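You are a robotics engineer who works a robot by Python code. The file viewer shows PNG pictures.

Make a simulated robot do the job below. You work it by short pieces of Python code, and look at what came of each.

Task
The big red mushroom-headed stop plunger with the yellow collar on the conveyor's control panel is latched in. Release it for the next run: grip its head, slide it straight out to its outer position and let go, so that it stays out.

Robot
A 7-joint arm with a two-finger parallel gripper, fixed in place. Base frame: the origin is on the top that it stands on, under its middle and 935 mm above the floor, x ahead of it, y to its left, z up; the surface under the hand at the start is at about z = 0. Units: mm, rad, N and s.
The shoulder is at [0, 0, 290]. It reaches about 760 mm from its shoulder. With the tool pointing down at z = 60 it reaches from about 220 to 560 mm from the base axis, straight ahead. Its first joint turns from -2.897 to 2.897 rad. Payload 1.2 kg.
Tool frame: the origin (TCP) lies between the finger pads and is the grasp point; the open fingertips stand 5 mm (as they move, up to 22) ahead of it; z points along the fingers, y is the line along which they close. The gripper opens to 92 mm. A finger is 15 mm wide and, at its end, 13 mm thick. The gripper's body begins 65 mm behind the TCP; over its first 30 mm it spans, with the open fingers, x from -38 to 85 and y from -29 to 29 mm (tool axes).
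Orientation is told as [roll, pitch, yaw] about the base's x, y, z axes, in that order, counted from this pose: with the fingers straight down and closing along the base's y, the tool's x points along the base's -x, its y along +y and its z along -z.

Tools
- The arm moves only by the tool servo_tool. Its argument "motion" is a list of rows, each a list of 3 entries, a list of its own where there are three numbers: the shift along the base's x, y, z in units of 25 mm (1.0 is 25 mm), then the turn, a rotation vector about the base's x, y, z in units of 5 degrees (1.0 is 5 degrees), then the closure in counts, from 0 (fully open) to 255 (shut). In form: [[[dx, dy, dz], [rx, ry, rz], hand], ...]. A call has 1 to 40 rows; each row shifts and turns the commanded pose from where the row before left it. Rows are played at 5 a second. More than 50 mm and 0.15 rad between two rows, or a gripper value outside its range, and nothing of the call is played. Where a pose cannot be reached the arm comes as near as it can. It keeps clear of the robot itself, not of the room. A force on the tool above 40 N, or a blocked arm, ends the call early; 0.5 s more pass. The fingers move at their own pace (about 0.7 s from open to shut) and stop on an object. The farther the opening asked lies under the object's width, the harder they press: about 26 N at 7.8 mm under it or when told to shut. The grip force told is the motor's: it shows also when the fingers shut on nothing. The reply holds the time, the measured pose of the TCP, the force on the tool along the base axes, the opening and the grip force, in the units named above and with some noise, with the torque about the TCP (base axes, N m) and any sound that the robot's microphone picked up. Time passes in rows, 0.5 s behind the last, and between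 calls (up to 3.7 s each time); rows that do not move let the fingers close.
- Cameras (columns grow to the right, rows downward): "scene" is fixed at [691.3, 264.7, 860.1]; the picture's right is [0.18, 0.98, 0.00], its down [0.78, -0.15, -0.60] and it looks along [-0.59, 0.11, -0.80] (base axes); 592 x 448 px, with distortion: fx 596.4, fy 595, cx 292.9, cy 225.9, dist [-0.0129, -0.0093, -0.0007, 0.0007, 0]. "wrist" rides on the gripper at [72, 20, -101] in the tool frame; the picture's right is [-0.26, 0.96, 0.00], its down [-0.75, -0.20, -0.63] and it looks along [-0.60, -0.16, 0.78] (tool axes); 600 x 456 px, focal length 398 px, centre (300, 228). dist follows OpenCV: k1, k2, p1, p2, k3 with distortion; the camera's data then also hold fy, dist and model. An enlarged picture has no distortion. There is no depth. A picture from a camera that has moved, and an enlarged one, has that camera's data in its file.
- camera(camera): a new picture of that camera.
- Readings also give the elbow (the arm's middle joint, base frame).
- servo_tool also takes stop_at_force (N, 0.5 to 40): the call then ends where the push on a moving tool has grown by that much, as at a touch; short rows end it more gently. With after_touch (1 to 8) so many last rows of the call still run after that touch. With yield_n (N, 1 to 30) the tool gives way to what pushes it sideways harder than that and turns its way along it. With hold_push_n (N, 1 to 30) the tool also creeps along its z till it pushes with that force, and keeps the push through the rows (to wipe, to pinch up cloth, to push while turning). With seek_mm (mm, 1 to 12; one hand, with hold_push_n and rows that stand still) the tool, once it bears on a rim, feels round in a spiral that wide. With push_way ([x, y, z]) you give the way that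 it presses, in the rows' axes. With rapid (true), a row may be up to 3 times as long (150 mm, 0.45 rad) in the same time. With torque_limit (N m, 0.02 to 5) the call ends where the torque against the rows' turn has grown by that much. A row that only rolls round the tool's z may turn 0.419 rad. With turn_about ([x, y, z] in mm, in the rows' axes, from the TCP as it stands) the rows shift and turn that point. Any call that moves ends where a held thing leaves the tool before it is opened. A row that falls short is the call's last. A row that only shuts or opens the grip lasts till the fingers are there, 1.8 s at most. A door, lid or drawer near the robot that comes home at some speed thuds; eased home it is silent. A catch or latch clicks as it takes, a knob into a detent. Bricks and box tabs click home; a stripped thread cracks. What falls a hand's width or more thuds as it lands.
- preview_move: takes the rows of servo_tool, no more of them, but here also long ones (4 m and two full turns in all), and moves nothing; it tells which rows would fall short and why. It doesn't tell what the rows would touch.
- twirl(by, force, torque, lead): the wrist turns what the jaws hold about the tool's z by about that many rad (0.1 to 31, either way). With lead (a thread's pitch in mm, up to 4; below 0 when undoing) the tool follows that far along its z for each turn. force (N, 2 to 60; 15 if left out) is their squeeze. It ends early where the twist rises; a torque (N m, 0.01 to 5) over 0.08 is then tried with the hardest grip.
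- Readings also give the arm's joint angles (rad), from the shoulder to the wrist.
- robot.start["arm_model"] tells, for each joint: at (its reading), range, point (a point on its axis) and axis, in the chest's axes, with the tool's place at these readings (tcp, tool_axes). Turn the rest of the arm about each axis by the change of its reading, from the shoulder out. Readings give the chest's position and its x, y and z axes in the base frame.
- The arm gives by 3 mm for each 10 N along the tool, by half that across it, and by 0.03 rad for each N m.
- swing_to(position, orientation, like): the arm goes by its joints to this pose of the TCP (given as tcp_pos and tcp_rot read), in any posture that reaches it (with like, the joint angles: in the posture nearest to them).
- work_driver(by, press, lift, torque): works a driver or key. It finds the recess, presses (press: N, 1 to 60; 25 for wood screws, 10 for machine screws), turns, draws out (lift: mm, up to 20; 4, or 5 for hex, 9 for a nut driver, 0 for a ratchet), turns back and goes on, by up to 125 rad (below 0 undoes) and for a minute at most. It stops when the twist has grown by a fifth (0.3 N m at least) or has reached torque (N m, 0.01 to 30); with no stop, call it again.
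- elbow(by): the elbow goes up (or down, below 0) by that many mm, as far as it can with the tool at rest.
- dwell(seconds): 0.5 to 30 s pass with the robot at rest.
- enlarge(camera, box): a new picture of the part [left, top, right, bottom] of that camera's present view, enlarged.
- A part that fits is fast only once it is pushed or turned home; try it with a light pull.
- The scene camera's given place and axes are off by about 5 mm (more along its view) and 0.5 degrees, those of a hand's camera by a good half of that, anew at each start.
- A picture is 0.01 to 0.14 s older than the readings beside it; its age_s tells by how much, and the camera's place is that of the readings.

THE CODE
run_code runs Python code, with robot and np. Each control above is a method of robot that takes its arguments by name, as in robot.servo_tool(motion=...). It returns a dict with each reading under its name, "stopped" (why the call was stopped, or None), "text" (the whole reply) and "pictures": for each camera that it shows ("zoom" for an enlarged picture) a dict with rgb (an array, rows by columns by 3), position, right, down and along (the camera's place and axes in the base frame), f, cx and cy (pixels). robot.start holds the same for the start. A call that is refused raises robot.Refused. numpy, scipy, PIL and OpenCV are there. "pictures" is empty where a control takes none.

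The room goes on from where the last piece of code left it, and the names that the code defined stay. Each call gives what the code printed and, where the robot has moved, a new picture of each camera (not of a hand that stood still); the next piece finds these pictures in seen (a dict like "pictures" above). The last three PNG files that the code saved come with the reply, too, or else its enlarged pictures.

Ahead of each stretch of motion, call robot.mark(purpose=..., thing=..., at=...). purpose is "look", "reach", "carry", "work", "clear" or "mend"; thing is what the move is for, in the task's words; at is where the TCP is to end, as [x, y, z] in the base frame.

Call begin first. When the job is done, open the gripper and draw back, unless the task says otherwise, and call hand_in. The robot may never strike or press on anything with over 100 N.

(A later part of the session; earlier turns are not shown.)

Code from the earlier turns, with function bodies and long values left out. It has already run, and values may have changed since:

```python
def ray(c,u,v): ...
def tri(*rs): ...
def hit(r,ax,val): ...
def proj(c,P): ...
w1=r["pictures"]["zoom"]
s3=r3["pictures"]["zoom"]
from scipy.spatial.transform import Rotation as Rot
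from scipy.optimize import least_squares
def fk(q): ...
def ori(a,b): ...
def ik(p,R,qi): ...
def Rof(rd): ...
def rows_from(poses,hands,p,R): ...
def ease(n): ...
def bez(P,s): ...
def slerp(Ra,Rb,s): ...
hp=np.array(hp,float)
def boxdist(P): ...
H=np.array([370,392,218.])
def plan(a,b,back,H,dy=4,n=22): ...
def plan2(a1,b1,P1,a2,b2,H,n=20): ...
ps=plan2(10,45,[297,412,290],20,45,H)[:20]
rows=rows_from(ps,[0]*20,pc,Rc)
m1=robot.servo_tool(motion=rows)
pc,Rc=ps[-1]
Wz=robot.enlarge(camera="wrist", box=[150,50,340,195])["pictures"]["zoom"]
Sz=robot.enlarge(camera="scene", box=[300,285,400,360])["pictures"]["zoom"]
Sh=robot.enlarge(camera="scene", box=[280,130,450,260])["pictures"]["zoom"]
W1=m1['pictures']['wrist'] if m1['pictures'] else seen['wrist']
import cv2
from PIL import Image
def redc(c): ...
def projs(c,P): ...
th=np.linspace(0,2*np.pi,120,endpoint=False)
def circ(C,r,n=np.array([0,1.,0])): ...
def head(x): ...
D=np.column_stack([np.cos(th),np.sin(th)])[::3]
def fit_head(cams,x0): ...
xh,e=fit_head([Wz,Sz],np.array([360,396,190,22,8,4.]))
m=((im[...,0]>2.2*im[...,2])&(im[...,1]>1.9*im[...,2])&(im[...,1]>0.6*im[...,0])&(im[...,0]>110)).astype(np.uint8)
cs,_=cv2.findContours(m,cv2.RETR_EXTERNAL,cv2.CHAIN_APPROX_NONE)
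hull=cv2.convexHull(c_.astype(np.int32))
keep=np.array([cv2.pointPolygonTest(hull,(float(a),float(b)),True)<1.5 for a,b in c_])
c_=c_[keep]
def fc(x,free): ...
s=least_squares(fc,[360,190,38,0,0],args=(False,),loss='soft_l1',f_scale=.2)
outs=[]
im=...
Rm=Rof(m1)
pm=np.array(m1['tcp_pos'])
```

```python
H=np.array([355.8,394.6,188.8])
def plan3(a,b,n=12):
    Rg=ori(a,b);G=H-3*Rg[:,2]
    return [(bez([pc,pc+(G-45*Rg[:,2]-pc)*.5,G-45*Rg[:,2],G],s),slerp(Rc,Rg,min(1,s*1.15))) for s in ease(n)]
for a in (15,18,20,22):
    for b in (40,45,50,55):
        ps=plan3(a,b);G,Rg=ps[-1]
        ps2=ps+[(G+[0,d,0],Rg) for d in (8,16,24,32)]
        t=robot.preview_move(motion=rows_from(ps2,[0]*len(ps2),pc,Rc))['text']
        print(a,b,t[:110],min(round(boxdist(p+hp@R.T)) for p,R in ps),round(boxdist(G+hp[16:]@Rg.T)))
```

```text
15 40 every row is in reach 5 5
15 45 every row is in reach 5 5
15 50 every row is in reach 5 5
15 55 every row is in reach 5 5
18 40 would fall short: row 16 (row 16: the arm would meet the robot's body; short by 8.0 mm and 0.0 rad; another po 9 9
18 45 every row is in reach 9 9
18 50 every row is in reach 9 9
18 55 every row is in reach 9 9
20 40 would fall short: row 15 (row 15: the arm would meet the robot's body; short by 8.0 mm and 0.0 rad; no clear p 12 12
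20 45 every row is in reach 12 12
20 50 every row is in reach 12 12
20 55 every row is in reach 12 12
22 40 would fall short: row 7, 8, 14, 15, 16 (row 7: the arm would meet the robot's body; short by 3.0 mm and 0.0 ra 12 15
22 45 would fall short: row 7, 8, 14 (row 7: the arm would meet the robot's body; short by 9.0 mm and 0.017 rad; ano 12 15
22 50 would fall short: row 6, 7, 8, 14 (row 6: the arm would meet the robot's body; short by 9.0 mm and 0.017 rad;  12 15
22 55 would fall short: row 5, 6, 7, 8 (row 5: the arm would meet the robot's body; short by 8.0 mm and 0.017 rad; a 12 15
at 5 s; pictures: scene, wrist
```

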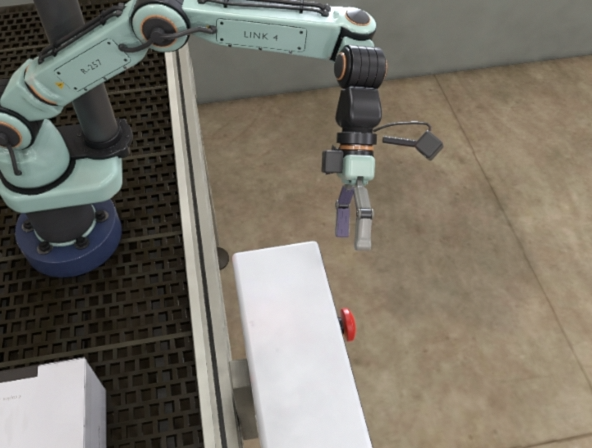

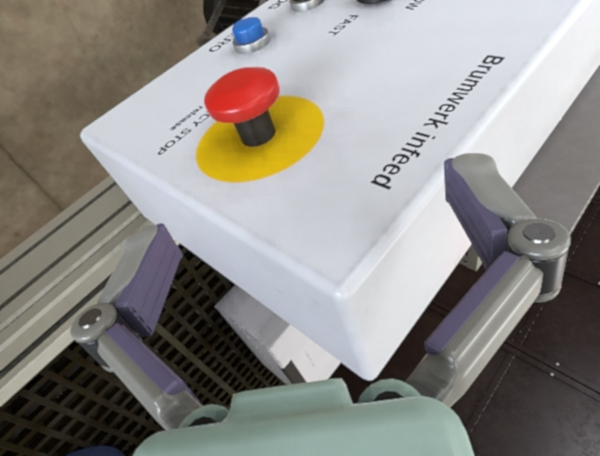

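```python
ps=plan3(19,50,n=13);G,Rg=ps[-1]
hands=np.minimum(60,np.linspace(10,110,13))
rows=rows_from(ps,hands,pc,Rc)
t=robot.preview_move(motion=rows_from(ps+[(G+[0,d,0],Rg) for d in (8,16,24,32)],[60]*17,pc,Rc))['text'];print(t,G)
if t.startswith('every'):
    robot.mark(purpose="reach",thing="head of the red stop plunger",at=G.round(1).tolist())
    m2=robot.servo_tool(motion=rows)
    print(m2['text']);pc,Rc=G,Rg
    print(np.degrees(Rot.from_matrix(Rof(m2)@Rc.T).as_rotvec()))
    Wz2=robot.enlarge(camera="wrist", box=[170,110,450,322])["pictures"]["zoom"]
    Sz2=robot.enlarge(camera="scene", box=[285,265,415,365])["pictures"]["zoom"]
```

```text
every row is in reach [353.97669712 395.57670446 190.97292775]
time: 7.8
tcp_pos: [354.9, 394.8, 191.9]
tcp_rot: [0.726, -0.253, -1.79]
force: [0.5, -0.4, 0.1]
moment: [-0.03, 0.05, -0.01]
finger_gap: 70.2
gripper_force: 0.2
joint angles: [-1.271, 1.194, -0.248, 0.717, 1.169, 0.993, 1.784]
elbow: [92.1, 263.2, 372.2]
joints allow a turn about the tool's z of: [1.571, -0.698]
chest position: [-0.2, 0.1, 290.1]
chest axes: [[1.0, 0.0, 0.0], [0.0, 1.0, 0.0], [0.0, 0.0, 1.0]]
[-0.05451552  0.00286968 -0.07706119]
at 8 s; pictures: scene, wrist, 077_zoom.png, 078_zoom.png
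```

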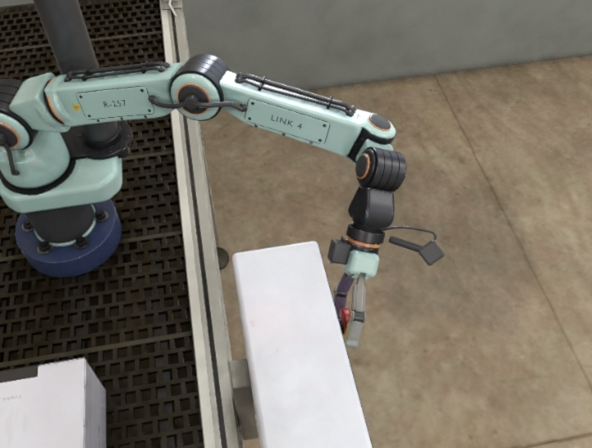

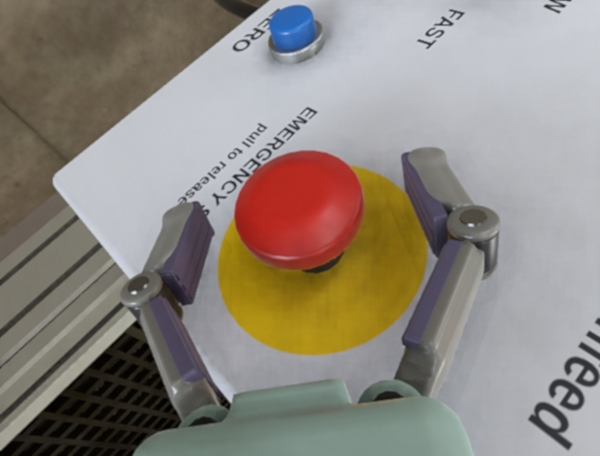

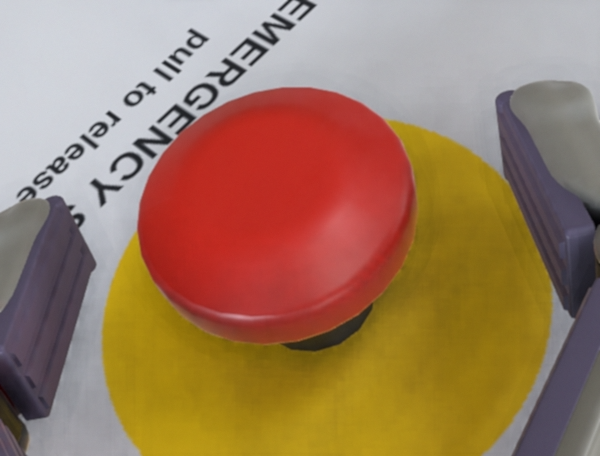

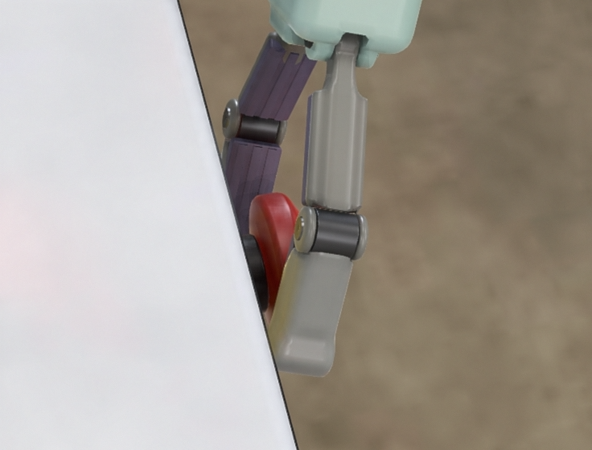

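```python
xh2,e=fit_head([Wz,Wz2],xh);print('head',xh2.round(1),e)
Rm=Rof(m2);pm=np.array(m2['tcp_pos'])
print('head in tool',(Rm.T@(xh2[:3]-pm)).round(1))
W2=m2['pictures']['wrist']
def collar_pts(c):
    im=c['rgb'].astype(float);m=((im[...,0]>2.2*im[...,2])&(im[...,1]>1.9*im[...,2])&(im[...,1]>0.6*im[...,0])&(im[...,0]>100)).astype(np.uint8)
    cs,_=cv2.findContours(m,cv2.RETR_EXTERNAL,cv2.CHAIN_APPROX_NONE);c_=max(cs,key=cv2.contourArea)[:,0,:].astype(float)
    hull=cv2.convexHull(c_.astype(np.int32));keep=np.array([cv2.pointPolygonTest(hull,(float(a),float(b)),True)<1.0 for a,b in c_]);return c_[keep]
cp=[(Wz,collar_pts(Wz)[::4]),(W2,collar_pts(W2)[::2])]
def fc2(x):
    n=np.array([x[4],1,x[5]]);n=n/np.linalg.norm(n);C=x[:3];o=[]
    for c,pts in cp:
        for u,v in pts:
            p,d=ray(c,u,v);P=p+d*((C-p)@n)/(d@n);o.append(np.linalg.norm(P-C)-x[3])
    return np.array(o)
s=least_squares(fc2,[355,368,189,40,0,0],loss='soft_l1',f_scale=.2);print('collar',s.x.round(3),np.median(abs(s.fun)))
im=Wz2['rgb'].copy()
for u,v in projs(Wz2,head(xh2)): cv2.circle(im,(int(u),int(v)),1,(0,255,0),-1)
for y in (-35.1,35.1):
    for x in (-7.5,7.5):
        for z in (-15,0,14):
            u,v=projs(Wz2,[pm+Rm@[x,y,z]])[0];cv2.circle(im,(int(u),int(v)),3,(0,255,255),-1)
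Image.fromarray(im).save('fit2.png')
```

```text
head [356.3 394.8 188.3  20.7   8.8   6.5] 0.20874681091284483
head in tool [ 1.2 -1.2  3.5]
Traceback (most recent call last):
  File "code13", line 5, in <module>
    W2=m2['pictures']['wrist']
       ~~~~~~~~~~~~~~^^^^^^^^^
KeyError: 'wrist'
at 8 s; pictures: none, as the robot has not moved
```

```python
W2=seen['wrist']
def collar_pts(c):
    im=c['rgb'].astype(float);m=((im[...,0]>2.2*im[...,2])&(im[...,1]>1.9*im[...,2])&(im[...,1]>0.6*im[...,0])&(im[...,0]>100)).astype(np.uint8)
    cs,_=cv2.findContours(m,cv2.RETR_EXTERNAL,cv2.CHAIN_APPROX_NONE);c_=max(cs,key=cv2.contourArea)[:,0,:].astype(float)
    hull=cv2.convexHull(c_.astype(np.int32));keep=np.array([cv2.pointPolygonTest(hull,(float(a),float(b)),True)<1.0 for a,b in c_]);return c_[keep]
cp=[(Wz,collar_pts(Wz)[::4]),(W2,collar_pts(W2)[::2])]
def fc2(x):
    n=np.array([x[4],1,x[5]]);n=n/np.linalg.norm(n);C=x[:3];o=[]
    for c,pts in cp:
        for u,v in pts:
            p,d=ray(c,u,v);P=p+d*((C-p)@n)/(d@n);o.append(np.linalg.norm(P-C)-x[3])
    return np.array(o)
s=least_squares(fc2,[355,368,189,40,0,0],loss='soft_l1',f_scale=.2);print('collar',s.x.round(3),np.median(abs(s.fun)))
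im=Wz2['rgb'].copy()
for u,v in projs(Wz2,head(xh2)): cv2.circle(im,(int(u),int(v)),1,(0,255,0),-1)
for y in (-35.1,35.1):
    for x in (-7.5,7.5):
        for z in (-15,0,14):
            u,v=projs(Wz2,[pm+Rm@[x,y,z]])[0];cv2.circle(im,(int(u),int(v)),3,(0,255,255),-1)
Image.fromarray(im).save('fit2.png')
```

```text
collar [3.56169e+02 3.66870e+02 1.88144e+02 3.99970e+01 4.00000e-03 5.00000e-03] 0.10473932635334648
at 8 s; pictures: fit2.png
```

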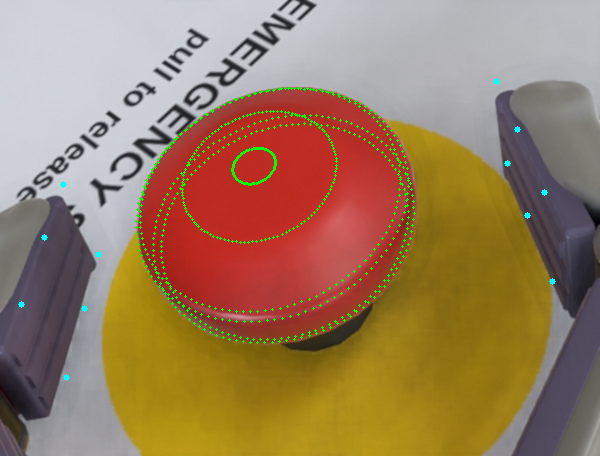

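```python
d=-1.0*Rg[:,1]
robot.mark(purpose="reach",thing="head of the red stop plunger",at=(pc+d).round(1).tolist())
m3=robot.servo_tool(motion=[[(d/25).tolist(),[0,0,0],130],[[0,0,0],[0,0,0],255],[[0,0,0],[0,0,0],255]])
pc=pc+d
print(m3['text'])
if 35<m3['finger_gap']<45 and np.linalg.norm(m3['force'])<10:
    robot.mark(purpose="work",thing="red stop plunger, slide it straight out",at=(pc+[0,14,0]).round(1).tolist())
    m4=robot.servo_tool(motion=[[[0,1.25/25,0],[0,0,0],255]]*20,stop_at_force=22)
    print(m4['text'])
    Wz3=robot.enlarge(camera="wrist", box=[170,110,450,322])["pictures"]["zoom"]
    Sz3=robot.enlarge(camera="scene", box=[285,265,415,365])["pictures"]["zoom"]
```

```text
time: 8.8
tcp_pos: [353.3, 395.9, 191.4]
tcp_rot: [0.728, -0.249, -1.791]
force: [3.1, 7.5, 2.2]
mean force: [3.76, 6.18, 2.03]
moment: [-0.05, 0.07, -0.08]
finger_gap: 40.2
gripper_force: 25.7
joint angles: [-1.271, 1.19, -0.241, 0.723, 1.171, 0.984, 1.785]
elbow: [88.0, 262.0, 368.4]
joints allow a turn about the tool's z of: [1.571, -0.698]
chest position: [-0.2, 0.1, 290.1]
chest axes: [[1.0, 0.0, 0.0], [0.0, 1.0, 0.0], [0.0, 0.0, 1.0]]
time: 11.8
tcp_pos: [353.9, 403.3, 191.8]
tcp_rot: [0.728, -0.253, -1.795]
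force: [0.0, -0.2, 1.5]
moment: [-0.08, 0.06, -0.08]
finger_gap: 40.2
gripper_force: 26.0
joint angles: [-1.297, 1.251, -0.374, 0.628, 1.112, 1.115, 1.806]
elbow: [89.9, 270.3, 355.4]
joints allow a turn about the tool's z of: [1.396, -0.524]
chest position: [-0.2, 0.1, 290.1]
chest axes: [[1.0, 0.0, 0.0], [0.0, 1.0, 0.0], [0.0, 0.0, 1.0]]
heard: click
stopped in row 13: the force on the tool changed by as much as was asked; the commanded pose now lies on the row's line, as far along as the tool got
at 12 s; pictures: scene, wrist, 082_zoom.png, 083_zoom.png
```

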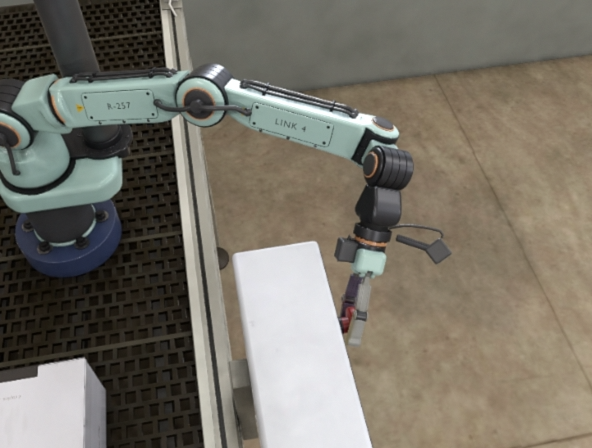

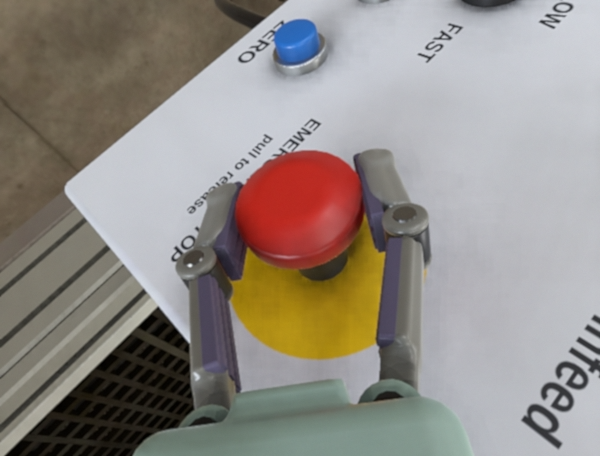

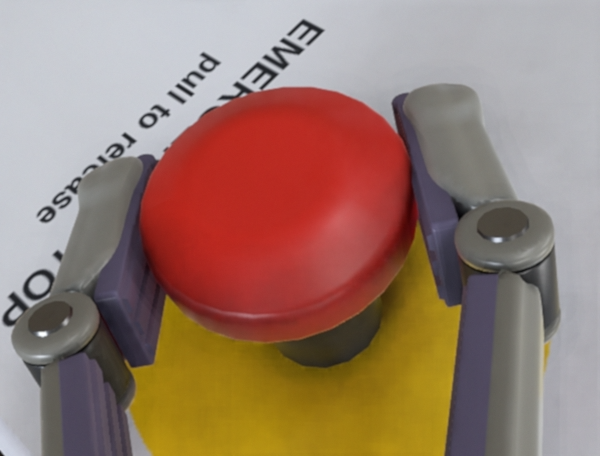

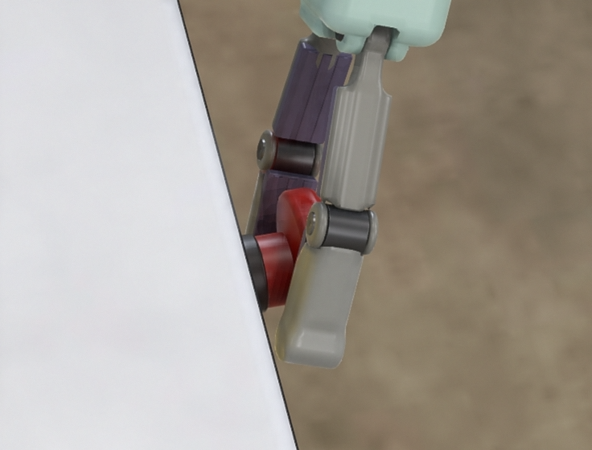

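```python
xh3,e=fit_head([Wz3],xh2) 
def fit_y(c,x0):
    h=redc(c)
    f=lambda x:((projs(c,head(np.r_[x,x0[3:]]))@D.T).max(0)-(h@D.T).max(0))
    return least_squares(f,x0[:3]).x
print('head before',fit_y(Wz2,xh2).round(1),'now',fit_y(Wz3,xh2).round(1))
robot.mark(purpose="work",thing="red stop plunger, light pull against its outer stop",at=[354,405.5,191.5])
m5=robot.servo_tool(motion=[[[0,0.75/25,0],[0,0,0],255]]*3+[[[0,0,0],[0,0,0],255]]*2,stop_at_force=25)
print(m5['text'])
Wz4=robot.enlarge(camera="wrist", box=[170,110,450,322])["pictures"]["zoom"]
Sz4=robot.enlarge(camera="scene", box=[285,265,415,365])["pictures"]["zoom"]
print('head',fit_y(Wz4,xh2).round(1))
```

```text
head before [356.4 395.  188.6] now [355.3 401.2 189.2]
time: 13.0
tcp_pos: [353.9, 403.5, 191.8]
tcp_rot: [0.726, -0.253, -1.794]
force: [-2.5, -12.4, 4.6]
mean force: [-3.23, -12.64, 3.8]
moment: [-0.07, -0.12, 0.17]
finger_gap: 40.2
gripper_force: 25.7
joint angles: [-1.299, 1.258, -0.389, 0.62, 1.107, 1.133, 1.806]
elbow: [91.1, 270.6, 353.4]
joints allow a turn about the tool's z of: [1.396, -0.524]
chest position: [-0.2, 0.1, 290.1]
chest axes: [[1.0, 0.0, 0.0001], [0.0, 1.0, 0.0001], [-0.0001, -0.0001, 1.0]]
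head [355.3 403.1 189.3]
at 13 s; pictures: scene, wrist, 086_zoom.png, 087_zoom.png
```

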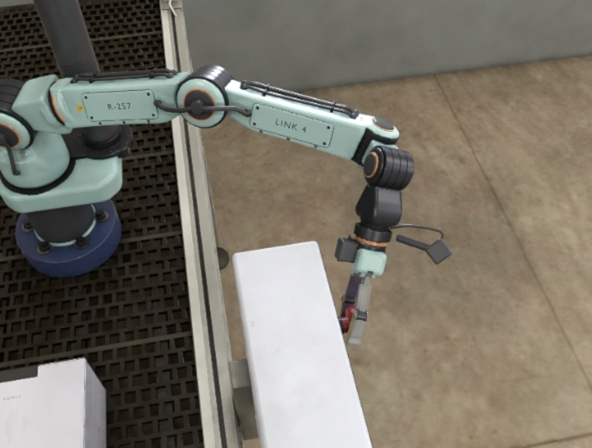

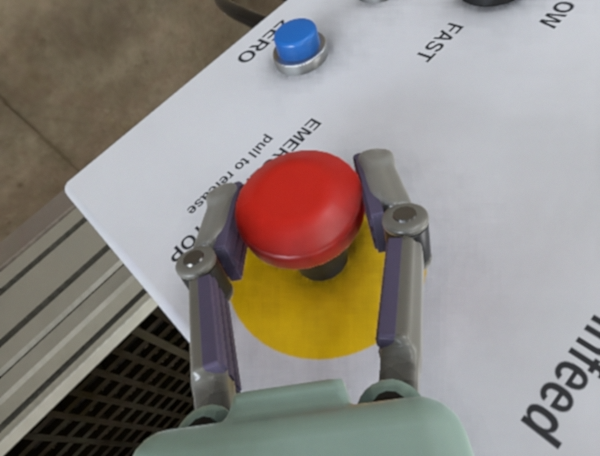

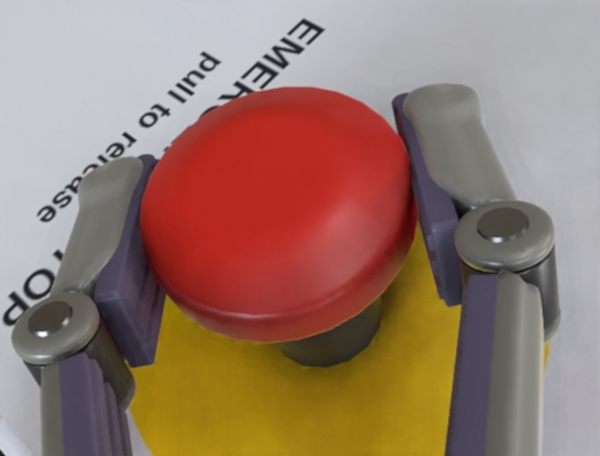

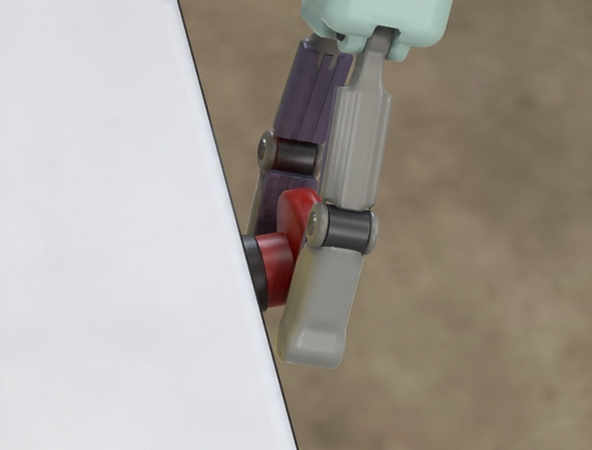

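```python
pc=np.array([353.0,406.0,190.8])
Pe=np.array([305,420,272.]);Re=ori(9,48)
n=9
ps=[(bez([pc,pc-45*Rg[:,2]+[0,-5,0],Pe],s),slerp(Rc,Re,s)) for s in ease(n)]
rows=[[[0,0,0],[0,0,0],50]]+rows_from(ps,[30,10]+[0]*(n-2),pc,Rc)
Hn=np.array([356,403,188.5])
for p,R in ps: print(p.round(0),round(boxdist(p+hp@R.T)),(R.T@(Hn-p)).round(0))
t=robot.preview_move(motion=rows)['text'];print(t)
if t.startswith('every'):
    robot.mark(purpose="clear",thing="red stop plunger",at=Pe.tolist())
    m6=robot.servo_tool(motion=rows);print(m6['text'])
    Wz5=robot.enlarge(camera="wrist", box=[170,30,360,175])["pictures"]["zoom"]
    Sz5=robot.enlarge(camera="scene", box=[300,285,400,360])["pictures"]["zoom"]
```

```text
[350. 407. 195.] 22 [-1.  1. 10.]
[344. 409. 202.] 22 [-0.  0. 18.]
[338. 411. 211.] 23 [ 0. -1. 30.]
[331. 413. 222.] 23 [ 1. -3. 43.]
[324. 415. 233.] 26 [ 1. -5. 56.]
[317. 417. 246.] 32 [ 0. -9. 70.]
[312. 418. 257.] 35 [ -0. -12.  82.]
[308. 419. 266.] 36 [ -1. -16.  92.]
[305. 420. 272.] 37 [ -2. -18.  98.]
every row is in reach
time: 16.8
tcp_pos: [304.7, 419.5, 272.1]
tcp_rot: [0.736, -0.115, -1.674]
force: [-0.3, 0.1, -0.1]
moment: [0.0, 0.0, 0.03]
finger_gap: 91.8
gripper_force: 0.1
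joint angles: [-1.34, 0.904, -0.087, 0.934, 1.201, 0.838, 1.81]
elbow: [59.8, 238.8, 445.1]
joints allow a turn about the tool's z of: [1.396, 0.0]
chest position: [-0.2, 0.1, 290.1]
chest axes: [[1.0, 0.0, 0.0], [0.0, 1.0, 0.0], [0.0, 0.0, 1.0]]
at 17 s; pictures: scene, wrist, 091_zoom.png, 092_zoom.png
```

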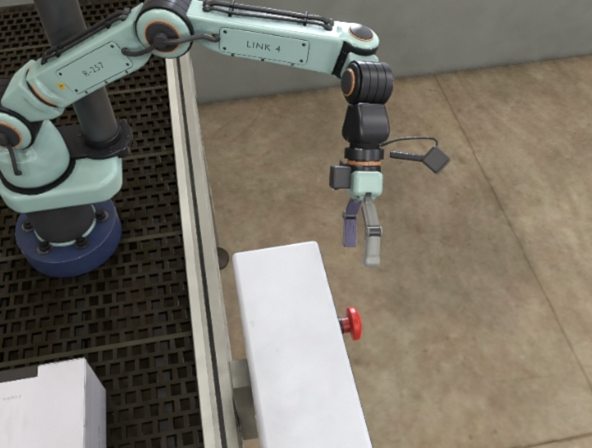

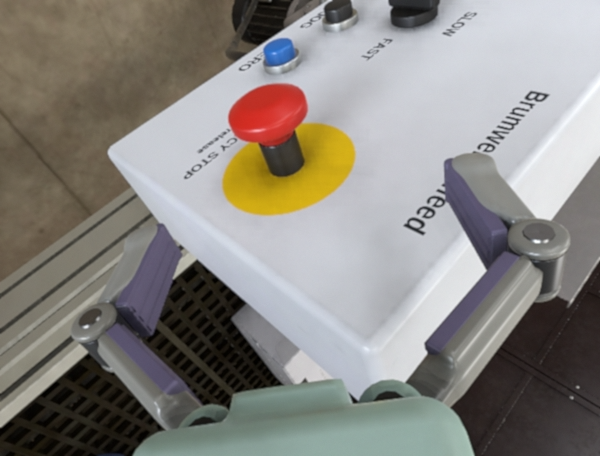

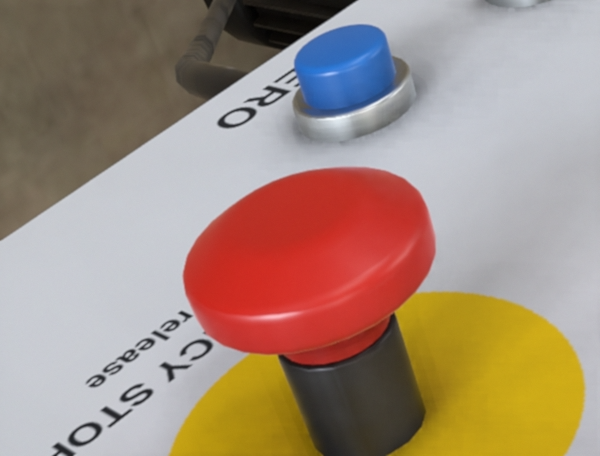

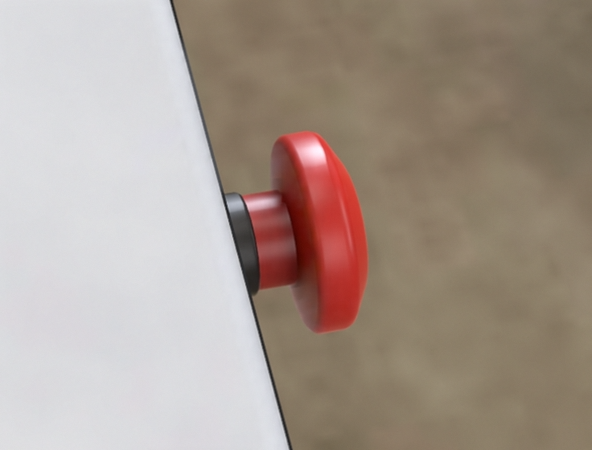

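Request:
hand_in()

```text
Handed in.
```

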